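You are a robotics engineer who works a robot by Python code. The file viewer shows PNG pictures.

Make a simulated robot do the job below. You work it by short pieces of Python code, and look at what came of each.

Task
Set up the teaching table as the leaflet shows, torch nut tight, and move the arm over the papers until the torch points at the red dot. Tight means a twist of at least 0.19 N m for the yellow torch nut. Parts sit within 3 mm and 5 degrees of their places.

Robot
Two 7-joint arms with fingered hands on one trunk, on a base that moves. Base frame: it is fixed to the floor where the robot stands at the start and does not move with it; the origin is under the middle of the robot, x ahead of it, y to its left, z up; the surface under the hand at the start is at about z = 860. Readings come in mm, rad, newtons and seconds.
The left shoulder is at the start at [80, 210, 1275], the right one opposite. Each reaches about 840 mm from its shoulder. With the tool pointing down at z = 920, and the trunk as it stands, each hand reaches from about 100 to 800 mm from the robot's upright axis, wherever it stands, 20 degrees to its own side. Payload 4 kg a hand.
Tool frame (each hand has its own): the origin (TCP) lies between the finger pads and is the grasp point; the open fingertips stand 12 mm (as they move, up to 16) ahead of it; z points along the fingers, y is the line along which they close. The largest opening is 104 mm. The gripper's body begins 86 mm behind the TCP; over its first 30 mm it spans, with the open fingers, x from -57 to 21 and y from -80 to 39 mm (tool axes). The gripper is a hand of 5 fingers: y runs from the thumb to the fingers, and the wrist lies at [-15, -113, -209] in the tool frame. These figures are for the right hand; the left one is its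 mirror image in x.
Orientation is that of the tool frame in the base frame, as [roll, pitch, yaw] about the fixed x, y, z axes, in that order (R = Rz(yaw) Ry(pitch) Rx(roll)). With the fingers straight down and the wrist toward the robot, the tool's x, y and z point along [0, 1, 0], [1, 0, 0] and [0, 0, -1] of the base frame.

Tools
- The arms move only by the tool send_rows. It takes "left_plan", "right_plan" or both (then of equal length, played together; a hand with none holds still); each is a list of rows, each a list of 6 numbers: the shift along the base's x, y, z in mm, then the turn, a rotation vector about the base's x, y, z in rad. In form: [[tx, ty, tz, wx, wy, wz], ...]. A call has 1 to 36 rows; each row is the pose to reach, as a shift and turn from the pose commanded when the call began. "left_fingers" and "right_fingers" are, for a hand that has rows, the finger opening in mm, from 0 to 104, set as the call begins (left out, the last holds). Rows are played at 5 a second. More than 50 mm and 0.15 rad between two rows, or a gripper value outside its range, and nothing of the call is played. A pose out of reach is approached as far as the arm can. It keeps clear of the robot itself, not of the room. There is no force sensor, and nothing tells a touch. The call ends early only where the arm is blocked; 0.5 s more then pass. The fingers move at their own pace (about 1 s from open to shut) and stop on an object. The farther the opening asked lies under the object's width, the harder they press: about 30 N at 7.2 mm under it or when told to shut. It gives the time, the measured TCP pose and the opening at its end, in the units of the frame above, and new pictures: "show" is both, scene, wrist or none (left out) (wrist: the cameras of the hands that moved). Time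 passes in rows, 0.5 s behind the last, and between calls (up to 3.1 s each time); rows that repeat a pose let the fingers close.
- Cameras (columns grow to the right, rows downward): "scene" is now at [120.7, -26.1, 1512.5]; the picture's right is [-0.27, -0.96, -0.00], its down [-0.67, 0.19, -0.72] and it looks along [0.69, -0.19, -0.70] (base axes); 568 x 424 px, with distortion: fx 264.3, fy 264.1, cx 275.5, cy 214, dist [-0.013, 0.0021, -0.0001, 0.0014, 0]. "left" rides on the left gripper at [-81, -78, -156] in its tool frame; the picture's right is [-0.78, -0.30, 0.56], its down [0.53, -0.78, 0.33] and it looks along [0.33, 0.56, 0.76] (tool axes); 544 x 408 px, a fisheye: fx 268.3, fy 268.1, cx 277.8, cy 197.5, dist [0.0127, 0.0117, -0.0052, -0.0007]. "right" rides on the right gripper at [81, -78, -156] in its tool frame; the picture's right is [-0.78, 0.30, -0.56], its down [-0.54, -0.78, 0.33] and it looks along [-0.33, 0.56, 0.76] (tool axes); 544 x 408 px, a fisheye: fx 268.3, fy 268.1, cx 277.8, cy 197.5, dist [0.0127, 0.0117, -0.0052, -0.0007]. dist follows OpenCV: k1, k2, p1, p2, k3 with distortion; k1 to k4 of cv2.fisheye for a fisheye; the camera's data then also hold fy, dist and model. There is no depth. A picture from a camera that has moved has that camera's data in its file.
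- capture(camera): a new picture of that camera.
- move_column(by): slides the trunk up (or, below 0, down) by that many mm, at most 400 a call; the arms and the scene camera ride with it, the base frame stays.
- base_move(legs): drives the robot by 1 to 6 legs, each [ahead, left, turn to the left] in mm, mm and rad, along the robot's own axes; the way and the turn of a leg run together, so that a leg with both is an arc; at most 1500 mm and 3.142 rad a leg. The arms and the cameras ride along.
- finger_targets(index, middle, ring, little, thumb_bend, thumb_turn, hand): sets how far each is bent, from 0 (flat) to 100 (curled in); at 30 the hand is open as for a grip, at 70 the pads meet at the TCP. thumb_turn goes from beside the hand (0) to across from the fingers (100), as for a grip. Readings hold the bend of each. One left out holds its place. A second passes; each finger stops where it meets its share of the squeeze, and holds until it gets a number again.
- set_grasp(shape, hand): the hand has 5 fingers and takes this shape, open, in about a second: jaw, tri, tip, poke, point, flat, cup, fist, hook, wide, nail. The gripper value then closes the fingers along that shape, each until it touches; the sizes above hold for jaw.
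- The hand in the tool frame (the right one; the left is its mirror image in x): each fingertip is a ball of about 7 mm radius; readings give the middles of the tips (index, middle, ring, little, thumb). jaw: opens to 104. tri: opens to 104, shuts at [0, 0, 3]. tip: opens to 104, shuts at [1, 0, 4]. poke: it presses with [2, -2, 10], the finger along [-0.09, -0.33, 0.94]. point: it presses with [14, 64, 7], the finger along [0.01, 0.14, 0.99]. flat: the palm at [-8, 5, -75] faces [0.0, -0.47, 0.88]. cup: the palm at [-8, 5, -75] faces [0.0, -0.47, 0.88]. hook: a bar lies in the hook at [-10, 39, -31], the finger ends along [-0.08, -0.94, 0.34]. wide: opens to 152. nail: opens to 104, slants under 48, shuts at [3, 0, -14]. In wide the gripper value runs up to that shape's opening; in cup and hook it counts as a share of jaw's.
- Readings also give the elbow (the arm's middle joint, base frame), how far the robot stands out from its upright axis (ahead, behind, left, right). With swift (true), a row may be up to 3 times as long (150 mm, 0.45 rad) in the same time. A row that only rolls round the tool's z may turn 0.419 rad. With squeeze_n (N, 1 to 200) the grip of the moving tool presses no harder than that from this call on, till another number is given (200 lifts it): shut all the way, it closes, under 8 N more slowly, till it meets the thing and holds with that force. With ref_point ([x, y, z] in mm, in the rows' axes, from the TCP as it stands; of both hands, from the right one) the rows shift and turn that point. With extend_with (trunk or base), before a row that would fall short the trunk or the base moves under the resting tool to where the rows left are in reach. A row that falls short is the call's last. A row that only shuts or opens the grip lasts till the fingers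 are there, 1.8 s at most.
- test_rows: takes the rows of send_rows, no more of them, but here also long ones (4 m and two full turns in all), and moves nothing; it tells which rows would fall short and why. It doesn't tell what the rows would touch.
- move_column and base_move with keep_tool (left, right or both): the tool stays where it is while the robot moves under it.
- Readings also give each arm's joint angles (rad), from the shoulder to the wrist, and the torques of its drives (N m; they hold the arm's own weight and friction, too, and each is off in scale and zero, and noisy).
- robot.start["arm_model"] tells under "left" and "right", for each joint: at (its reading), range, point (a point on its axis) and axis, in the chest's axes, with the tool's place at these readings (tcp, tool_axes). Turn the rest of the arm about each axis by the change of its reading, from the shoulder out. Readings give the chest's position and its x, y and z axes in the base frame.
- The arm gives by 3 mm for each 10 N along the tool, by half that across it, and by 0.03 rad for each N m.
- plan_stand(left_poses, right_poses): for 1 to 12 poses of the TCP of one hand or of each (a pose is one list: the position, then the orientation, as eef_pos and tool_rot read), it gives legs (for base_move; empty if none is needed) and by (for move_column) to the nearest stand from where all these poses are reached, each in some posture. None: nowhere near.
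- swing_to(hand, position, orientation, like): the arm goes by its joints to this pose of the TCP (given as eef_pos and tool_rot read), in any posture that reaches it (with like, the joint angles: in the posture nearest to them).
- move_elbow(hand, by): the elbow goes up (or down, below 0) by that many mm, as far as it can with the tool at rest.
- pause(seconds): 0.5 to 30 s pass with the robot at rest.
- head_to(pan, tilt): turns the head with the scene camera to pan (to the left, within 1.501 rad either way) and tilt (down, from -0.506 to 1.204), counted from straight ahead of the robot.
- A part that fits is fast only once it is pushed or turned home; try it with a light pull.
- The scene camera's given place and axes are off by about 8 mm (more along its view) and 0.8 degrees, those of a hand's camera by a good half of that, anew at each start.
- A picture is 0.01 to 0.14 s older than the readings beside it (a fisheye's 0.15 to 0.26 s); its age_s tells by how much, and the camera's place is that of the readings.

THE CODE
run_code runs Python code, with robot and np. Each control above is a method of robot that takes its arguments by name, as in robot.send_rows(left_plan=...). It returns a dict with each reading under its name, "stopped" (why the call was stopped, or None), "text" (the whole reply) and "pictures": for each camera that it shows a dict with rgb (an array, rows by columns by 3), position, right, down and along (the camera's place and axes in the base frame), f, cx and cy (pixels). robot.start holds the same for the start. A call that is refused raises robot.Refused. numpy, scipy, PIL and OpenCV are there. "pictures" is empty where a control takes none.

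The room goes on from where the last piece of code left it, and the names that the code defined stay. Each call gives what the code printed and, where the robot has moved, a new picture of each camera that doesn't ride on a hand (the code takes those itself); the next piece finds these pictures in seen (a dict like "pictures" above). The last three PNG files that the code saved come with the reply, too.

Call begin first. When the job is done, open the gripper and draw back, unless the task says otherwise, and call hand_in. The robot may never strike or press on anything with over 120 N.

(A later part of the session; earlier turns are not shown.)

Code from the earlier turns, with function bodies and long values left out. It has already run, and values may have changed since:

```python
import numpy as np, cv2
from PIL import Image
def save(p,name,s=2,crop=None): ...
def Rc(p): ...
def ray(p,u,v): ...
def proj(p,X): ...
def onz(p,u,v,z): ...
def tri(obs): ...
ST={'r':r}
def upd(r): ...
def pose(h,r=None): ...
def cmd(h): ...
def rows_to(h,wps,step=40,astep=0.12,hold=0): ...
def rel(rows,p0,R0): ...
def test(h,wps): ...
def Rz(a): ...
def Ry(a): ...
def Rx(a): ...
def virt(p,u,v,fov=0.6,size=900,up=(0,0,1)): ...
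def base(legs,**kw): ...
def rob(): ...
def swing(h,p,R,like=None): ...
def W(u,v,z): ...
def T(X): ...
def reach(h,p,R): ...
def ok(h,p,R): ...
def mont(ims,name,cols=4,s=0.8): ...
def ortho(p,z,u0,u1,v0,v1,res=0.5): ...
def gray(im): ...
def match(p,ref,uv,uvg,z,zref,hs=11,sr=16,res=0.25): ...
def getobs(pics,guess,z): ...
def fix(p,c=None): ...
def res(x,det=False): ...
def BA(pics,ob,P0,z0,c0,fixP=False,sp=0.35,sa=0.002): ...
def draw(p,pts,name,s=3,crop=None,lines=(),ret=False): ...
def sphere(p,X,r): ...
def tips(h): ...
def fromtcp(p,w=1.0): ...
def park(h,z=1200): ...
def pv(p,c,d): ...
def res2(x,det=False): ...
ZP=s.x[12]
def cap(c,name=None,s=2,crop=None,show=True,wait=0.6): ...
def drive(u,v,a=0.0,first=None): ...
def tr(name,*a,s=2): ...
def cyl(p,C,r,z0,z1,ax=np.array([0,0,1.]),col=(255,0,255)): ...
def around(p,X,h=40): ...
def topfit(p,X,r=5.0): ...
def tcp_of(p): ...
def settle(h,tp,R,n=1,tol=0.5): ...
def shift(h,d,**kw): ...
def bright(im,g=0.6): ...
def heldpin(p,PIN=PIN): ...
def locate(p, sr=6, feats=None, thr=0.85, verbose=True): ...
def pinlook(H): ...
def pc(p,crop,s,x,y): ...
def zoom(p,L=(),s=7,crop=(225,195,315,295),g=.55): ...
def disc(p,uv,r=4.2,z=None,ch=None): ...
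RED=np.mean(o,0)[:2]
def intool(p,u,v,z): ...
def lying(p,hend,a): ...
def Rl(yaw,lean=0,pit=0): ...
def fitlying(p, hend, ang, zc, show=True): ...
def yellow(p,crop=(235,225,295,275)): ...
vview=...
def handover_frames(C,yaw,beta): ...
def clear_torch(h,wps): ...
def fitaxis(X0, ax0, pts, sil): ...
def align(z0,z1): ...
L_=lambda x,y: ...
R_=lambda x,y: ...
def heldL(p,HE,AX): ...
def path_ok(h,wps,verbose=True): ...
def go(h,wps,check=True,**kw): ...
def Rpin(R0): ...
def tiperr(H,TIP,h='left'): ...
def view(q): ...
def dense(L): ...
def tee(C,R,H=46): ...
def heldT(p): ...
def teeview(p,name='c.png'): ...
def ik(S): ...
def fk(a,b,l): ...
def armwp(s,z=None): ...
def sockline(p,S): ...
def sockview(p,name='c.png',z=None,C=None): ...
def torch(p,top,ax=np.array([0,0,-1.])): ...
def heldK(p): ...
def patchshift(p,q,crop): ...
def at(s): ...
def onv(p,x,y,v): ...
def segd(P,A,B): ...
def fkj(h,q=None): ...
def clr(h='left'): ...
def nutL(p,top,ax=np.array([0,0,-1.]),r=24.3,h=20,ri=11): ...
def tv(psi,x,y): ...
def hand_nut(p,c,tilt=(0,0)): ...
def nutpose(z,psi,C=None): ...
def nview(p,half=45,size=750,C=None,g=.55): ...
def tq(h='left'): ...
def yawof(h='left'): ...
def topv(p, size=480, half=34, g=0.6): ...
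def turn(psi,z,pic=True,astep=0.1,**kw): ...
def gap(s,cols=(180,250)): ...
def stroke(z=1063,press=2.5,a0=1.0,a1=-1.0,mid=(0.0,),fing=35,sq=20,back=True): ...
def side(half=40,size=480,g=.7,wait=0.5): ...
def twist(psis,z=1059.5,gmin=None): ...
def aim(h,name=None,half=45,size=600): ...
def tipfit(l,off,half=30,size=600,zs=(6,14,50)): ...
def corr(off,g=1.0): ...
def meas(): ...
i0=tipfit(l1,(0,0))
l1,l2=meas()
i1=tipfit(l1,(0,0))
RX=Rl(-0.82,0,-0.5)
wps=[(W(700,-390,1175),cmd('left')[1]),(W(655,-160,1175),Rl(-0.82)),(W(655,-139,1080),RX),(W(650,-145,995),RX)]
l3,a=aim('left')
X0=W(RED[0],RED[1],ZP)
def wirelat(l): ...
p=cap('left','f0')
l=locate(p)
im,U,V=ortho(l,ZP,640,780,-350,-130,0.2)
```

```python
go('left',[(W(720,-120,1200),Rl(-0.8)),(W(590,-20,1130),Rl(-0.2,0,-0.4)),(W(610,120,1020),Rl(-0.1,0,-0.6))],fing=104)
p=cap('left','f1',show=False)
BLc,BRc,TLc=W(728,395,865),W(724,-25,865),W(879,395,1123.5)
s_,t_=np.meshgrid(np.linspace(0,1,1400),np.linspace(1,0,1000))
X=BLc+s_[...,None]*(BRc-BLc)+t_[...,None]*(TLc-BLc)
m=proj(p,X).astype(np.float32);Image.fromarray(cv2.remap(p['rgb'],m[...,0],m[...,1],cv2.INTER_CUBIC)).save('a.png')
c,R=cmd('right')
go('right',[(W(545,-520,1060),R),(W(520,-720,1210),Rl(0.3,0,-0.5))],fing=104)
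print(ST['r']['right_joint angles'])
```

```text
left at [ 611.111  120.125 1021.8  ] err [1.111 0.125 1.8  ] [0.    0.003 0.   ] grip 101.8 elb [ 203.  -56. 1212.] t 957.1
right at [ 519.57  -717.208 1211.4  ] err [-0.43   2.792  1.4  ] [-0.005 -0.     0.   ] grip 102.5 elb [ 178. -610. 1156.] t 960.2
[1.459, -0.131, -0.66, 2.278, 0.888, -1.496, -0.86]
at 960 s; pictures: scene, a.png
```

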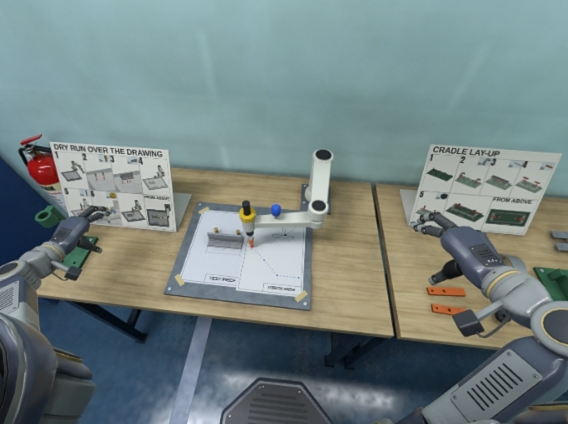

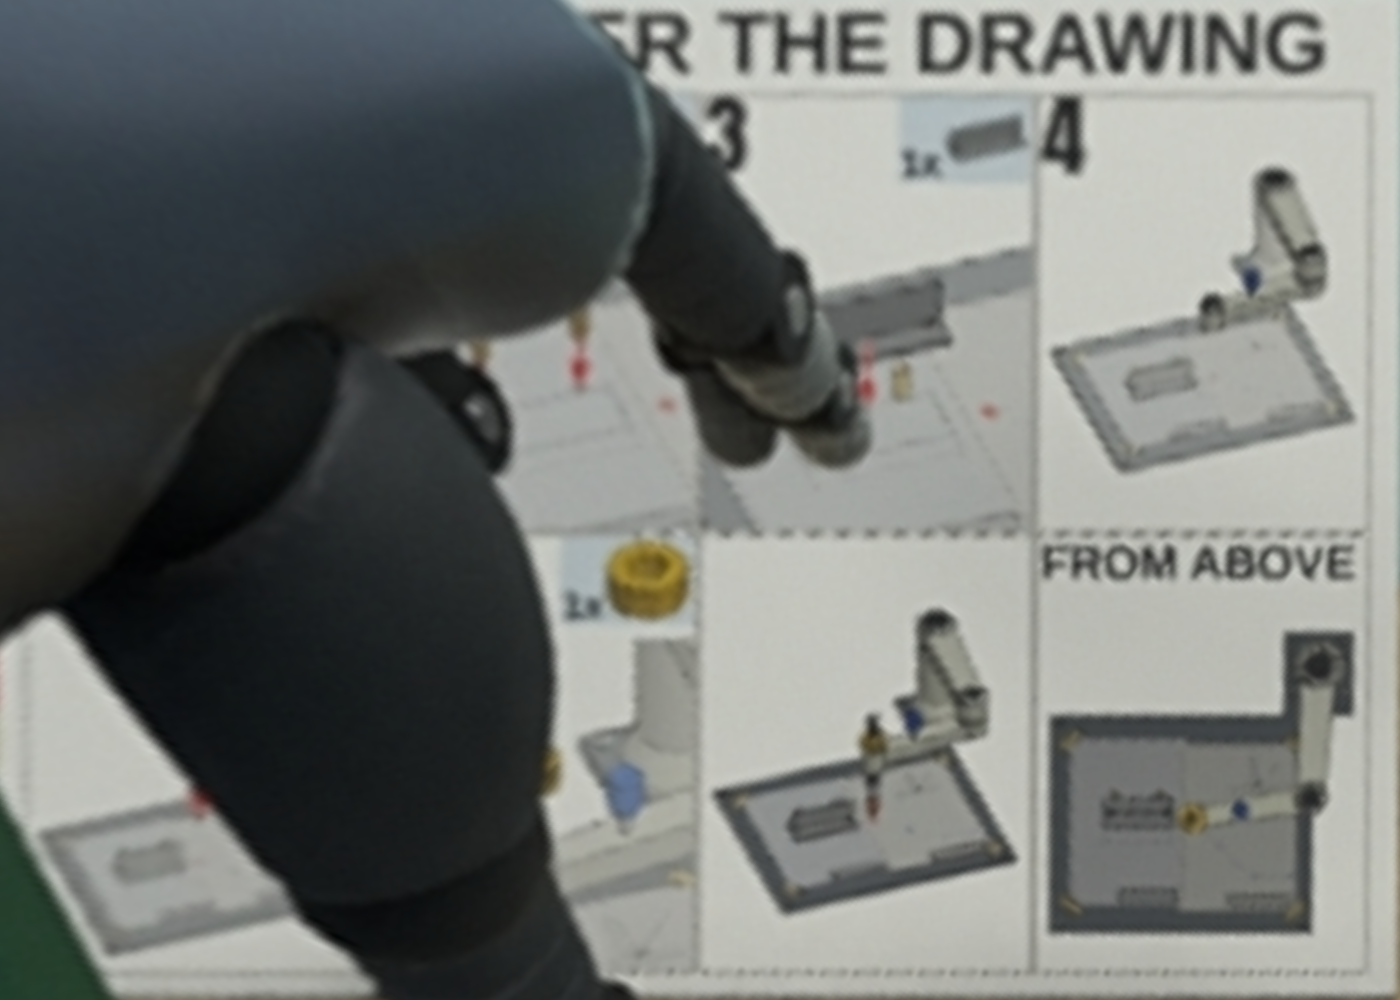

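```python
c,R=cmd('left')
go('left',[(W(590,80,1100),R),(W(600,-110,1110),RX)])
upd(robot.pause(seconds=4))
l4,a=aim('left');print('wire lateral',wirelat(l4))
Image.fromarray(a).save('a.png')
go('left',(W(520,-60,1230),RX))
r=base([[-100,0,0]])
p=cap('scene','end',s=2,wait=1)
print(ST['r']['left_grip_width'],ST['r']['right_grip_width'],T(pose('left')[0]),T(pose('right')[0]))
```

```text
left at [ 599.228 -109.447 1111.   ] err [-0.772  0.553  1.   ] [-0.003 -0.003 -0.001] grip 101.8 elb [ 188.  -53. 1221.] t 962.9
locate ['b1', 'b2'] d [ 0.067  0.391 -0.026] [0. 0. 0.] res 0.04
azimuth 135.0 dist 489.0 elev 44.0
wire lateral -0.266393137660188
left at [ 518.79  -61.84 1229.7 ] err [-1.21 -1.84 -0.3 ] [-0.003 -0.004  0.002] grip 101.8 elb [ 135.  -23. 1250.] t 968.8
base [183.7, -999.5, 0.172] out [466.0, 270.0, 607.0, 393.0] t 970.6
101.8 102.5 [ 418.596  -64.018 1229.9  ] [ 418.335 -716.571 1210.1  ]
at 972 s; pictures: scene, a.png, end.png
```

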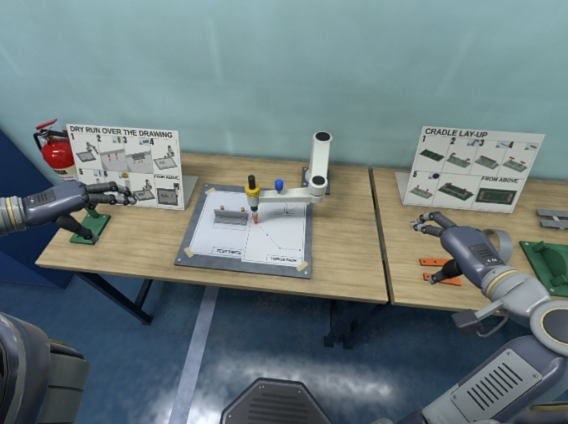

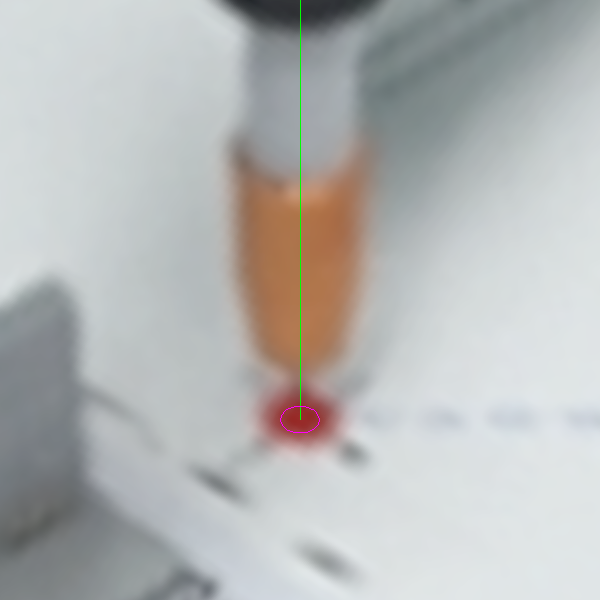

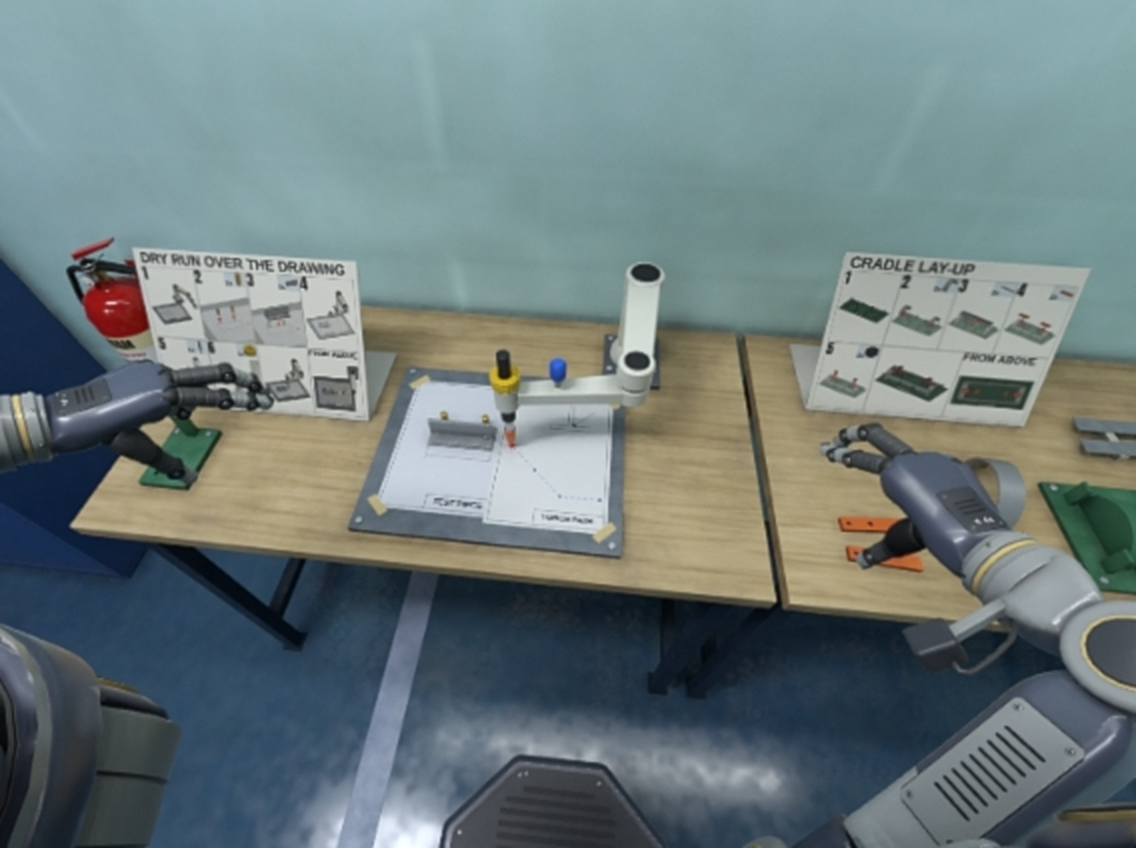

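Request:
hand_in()

```text
Handed in.
```

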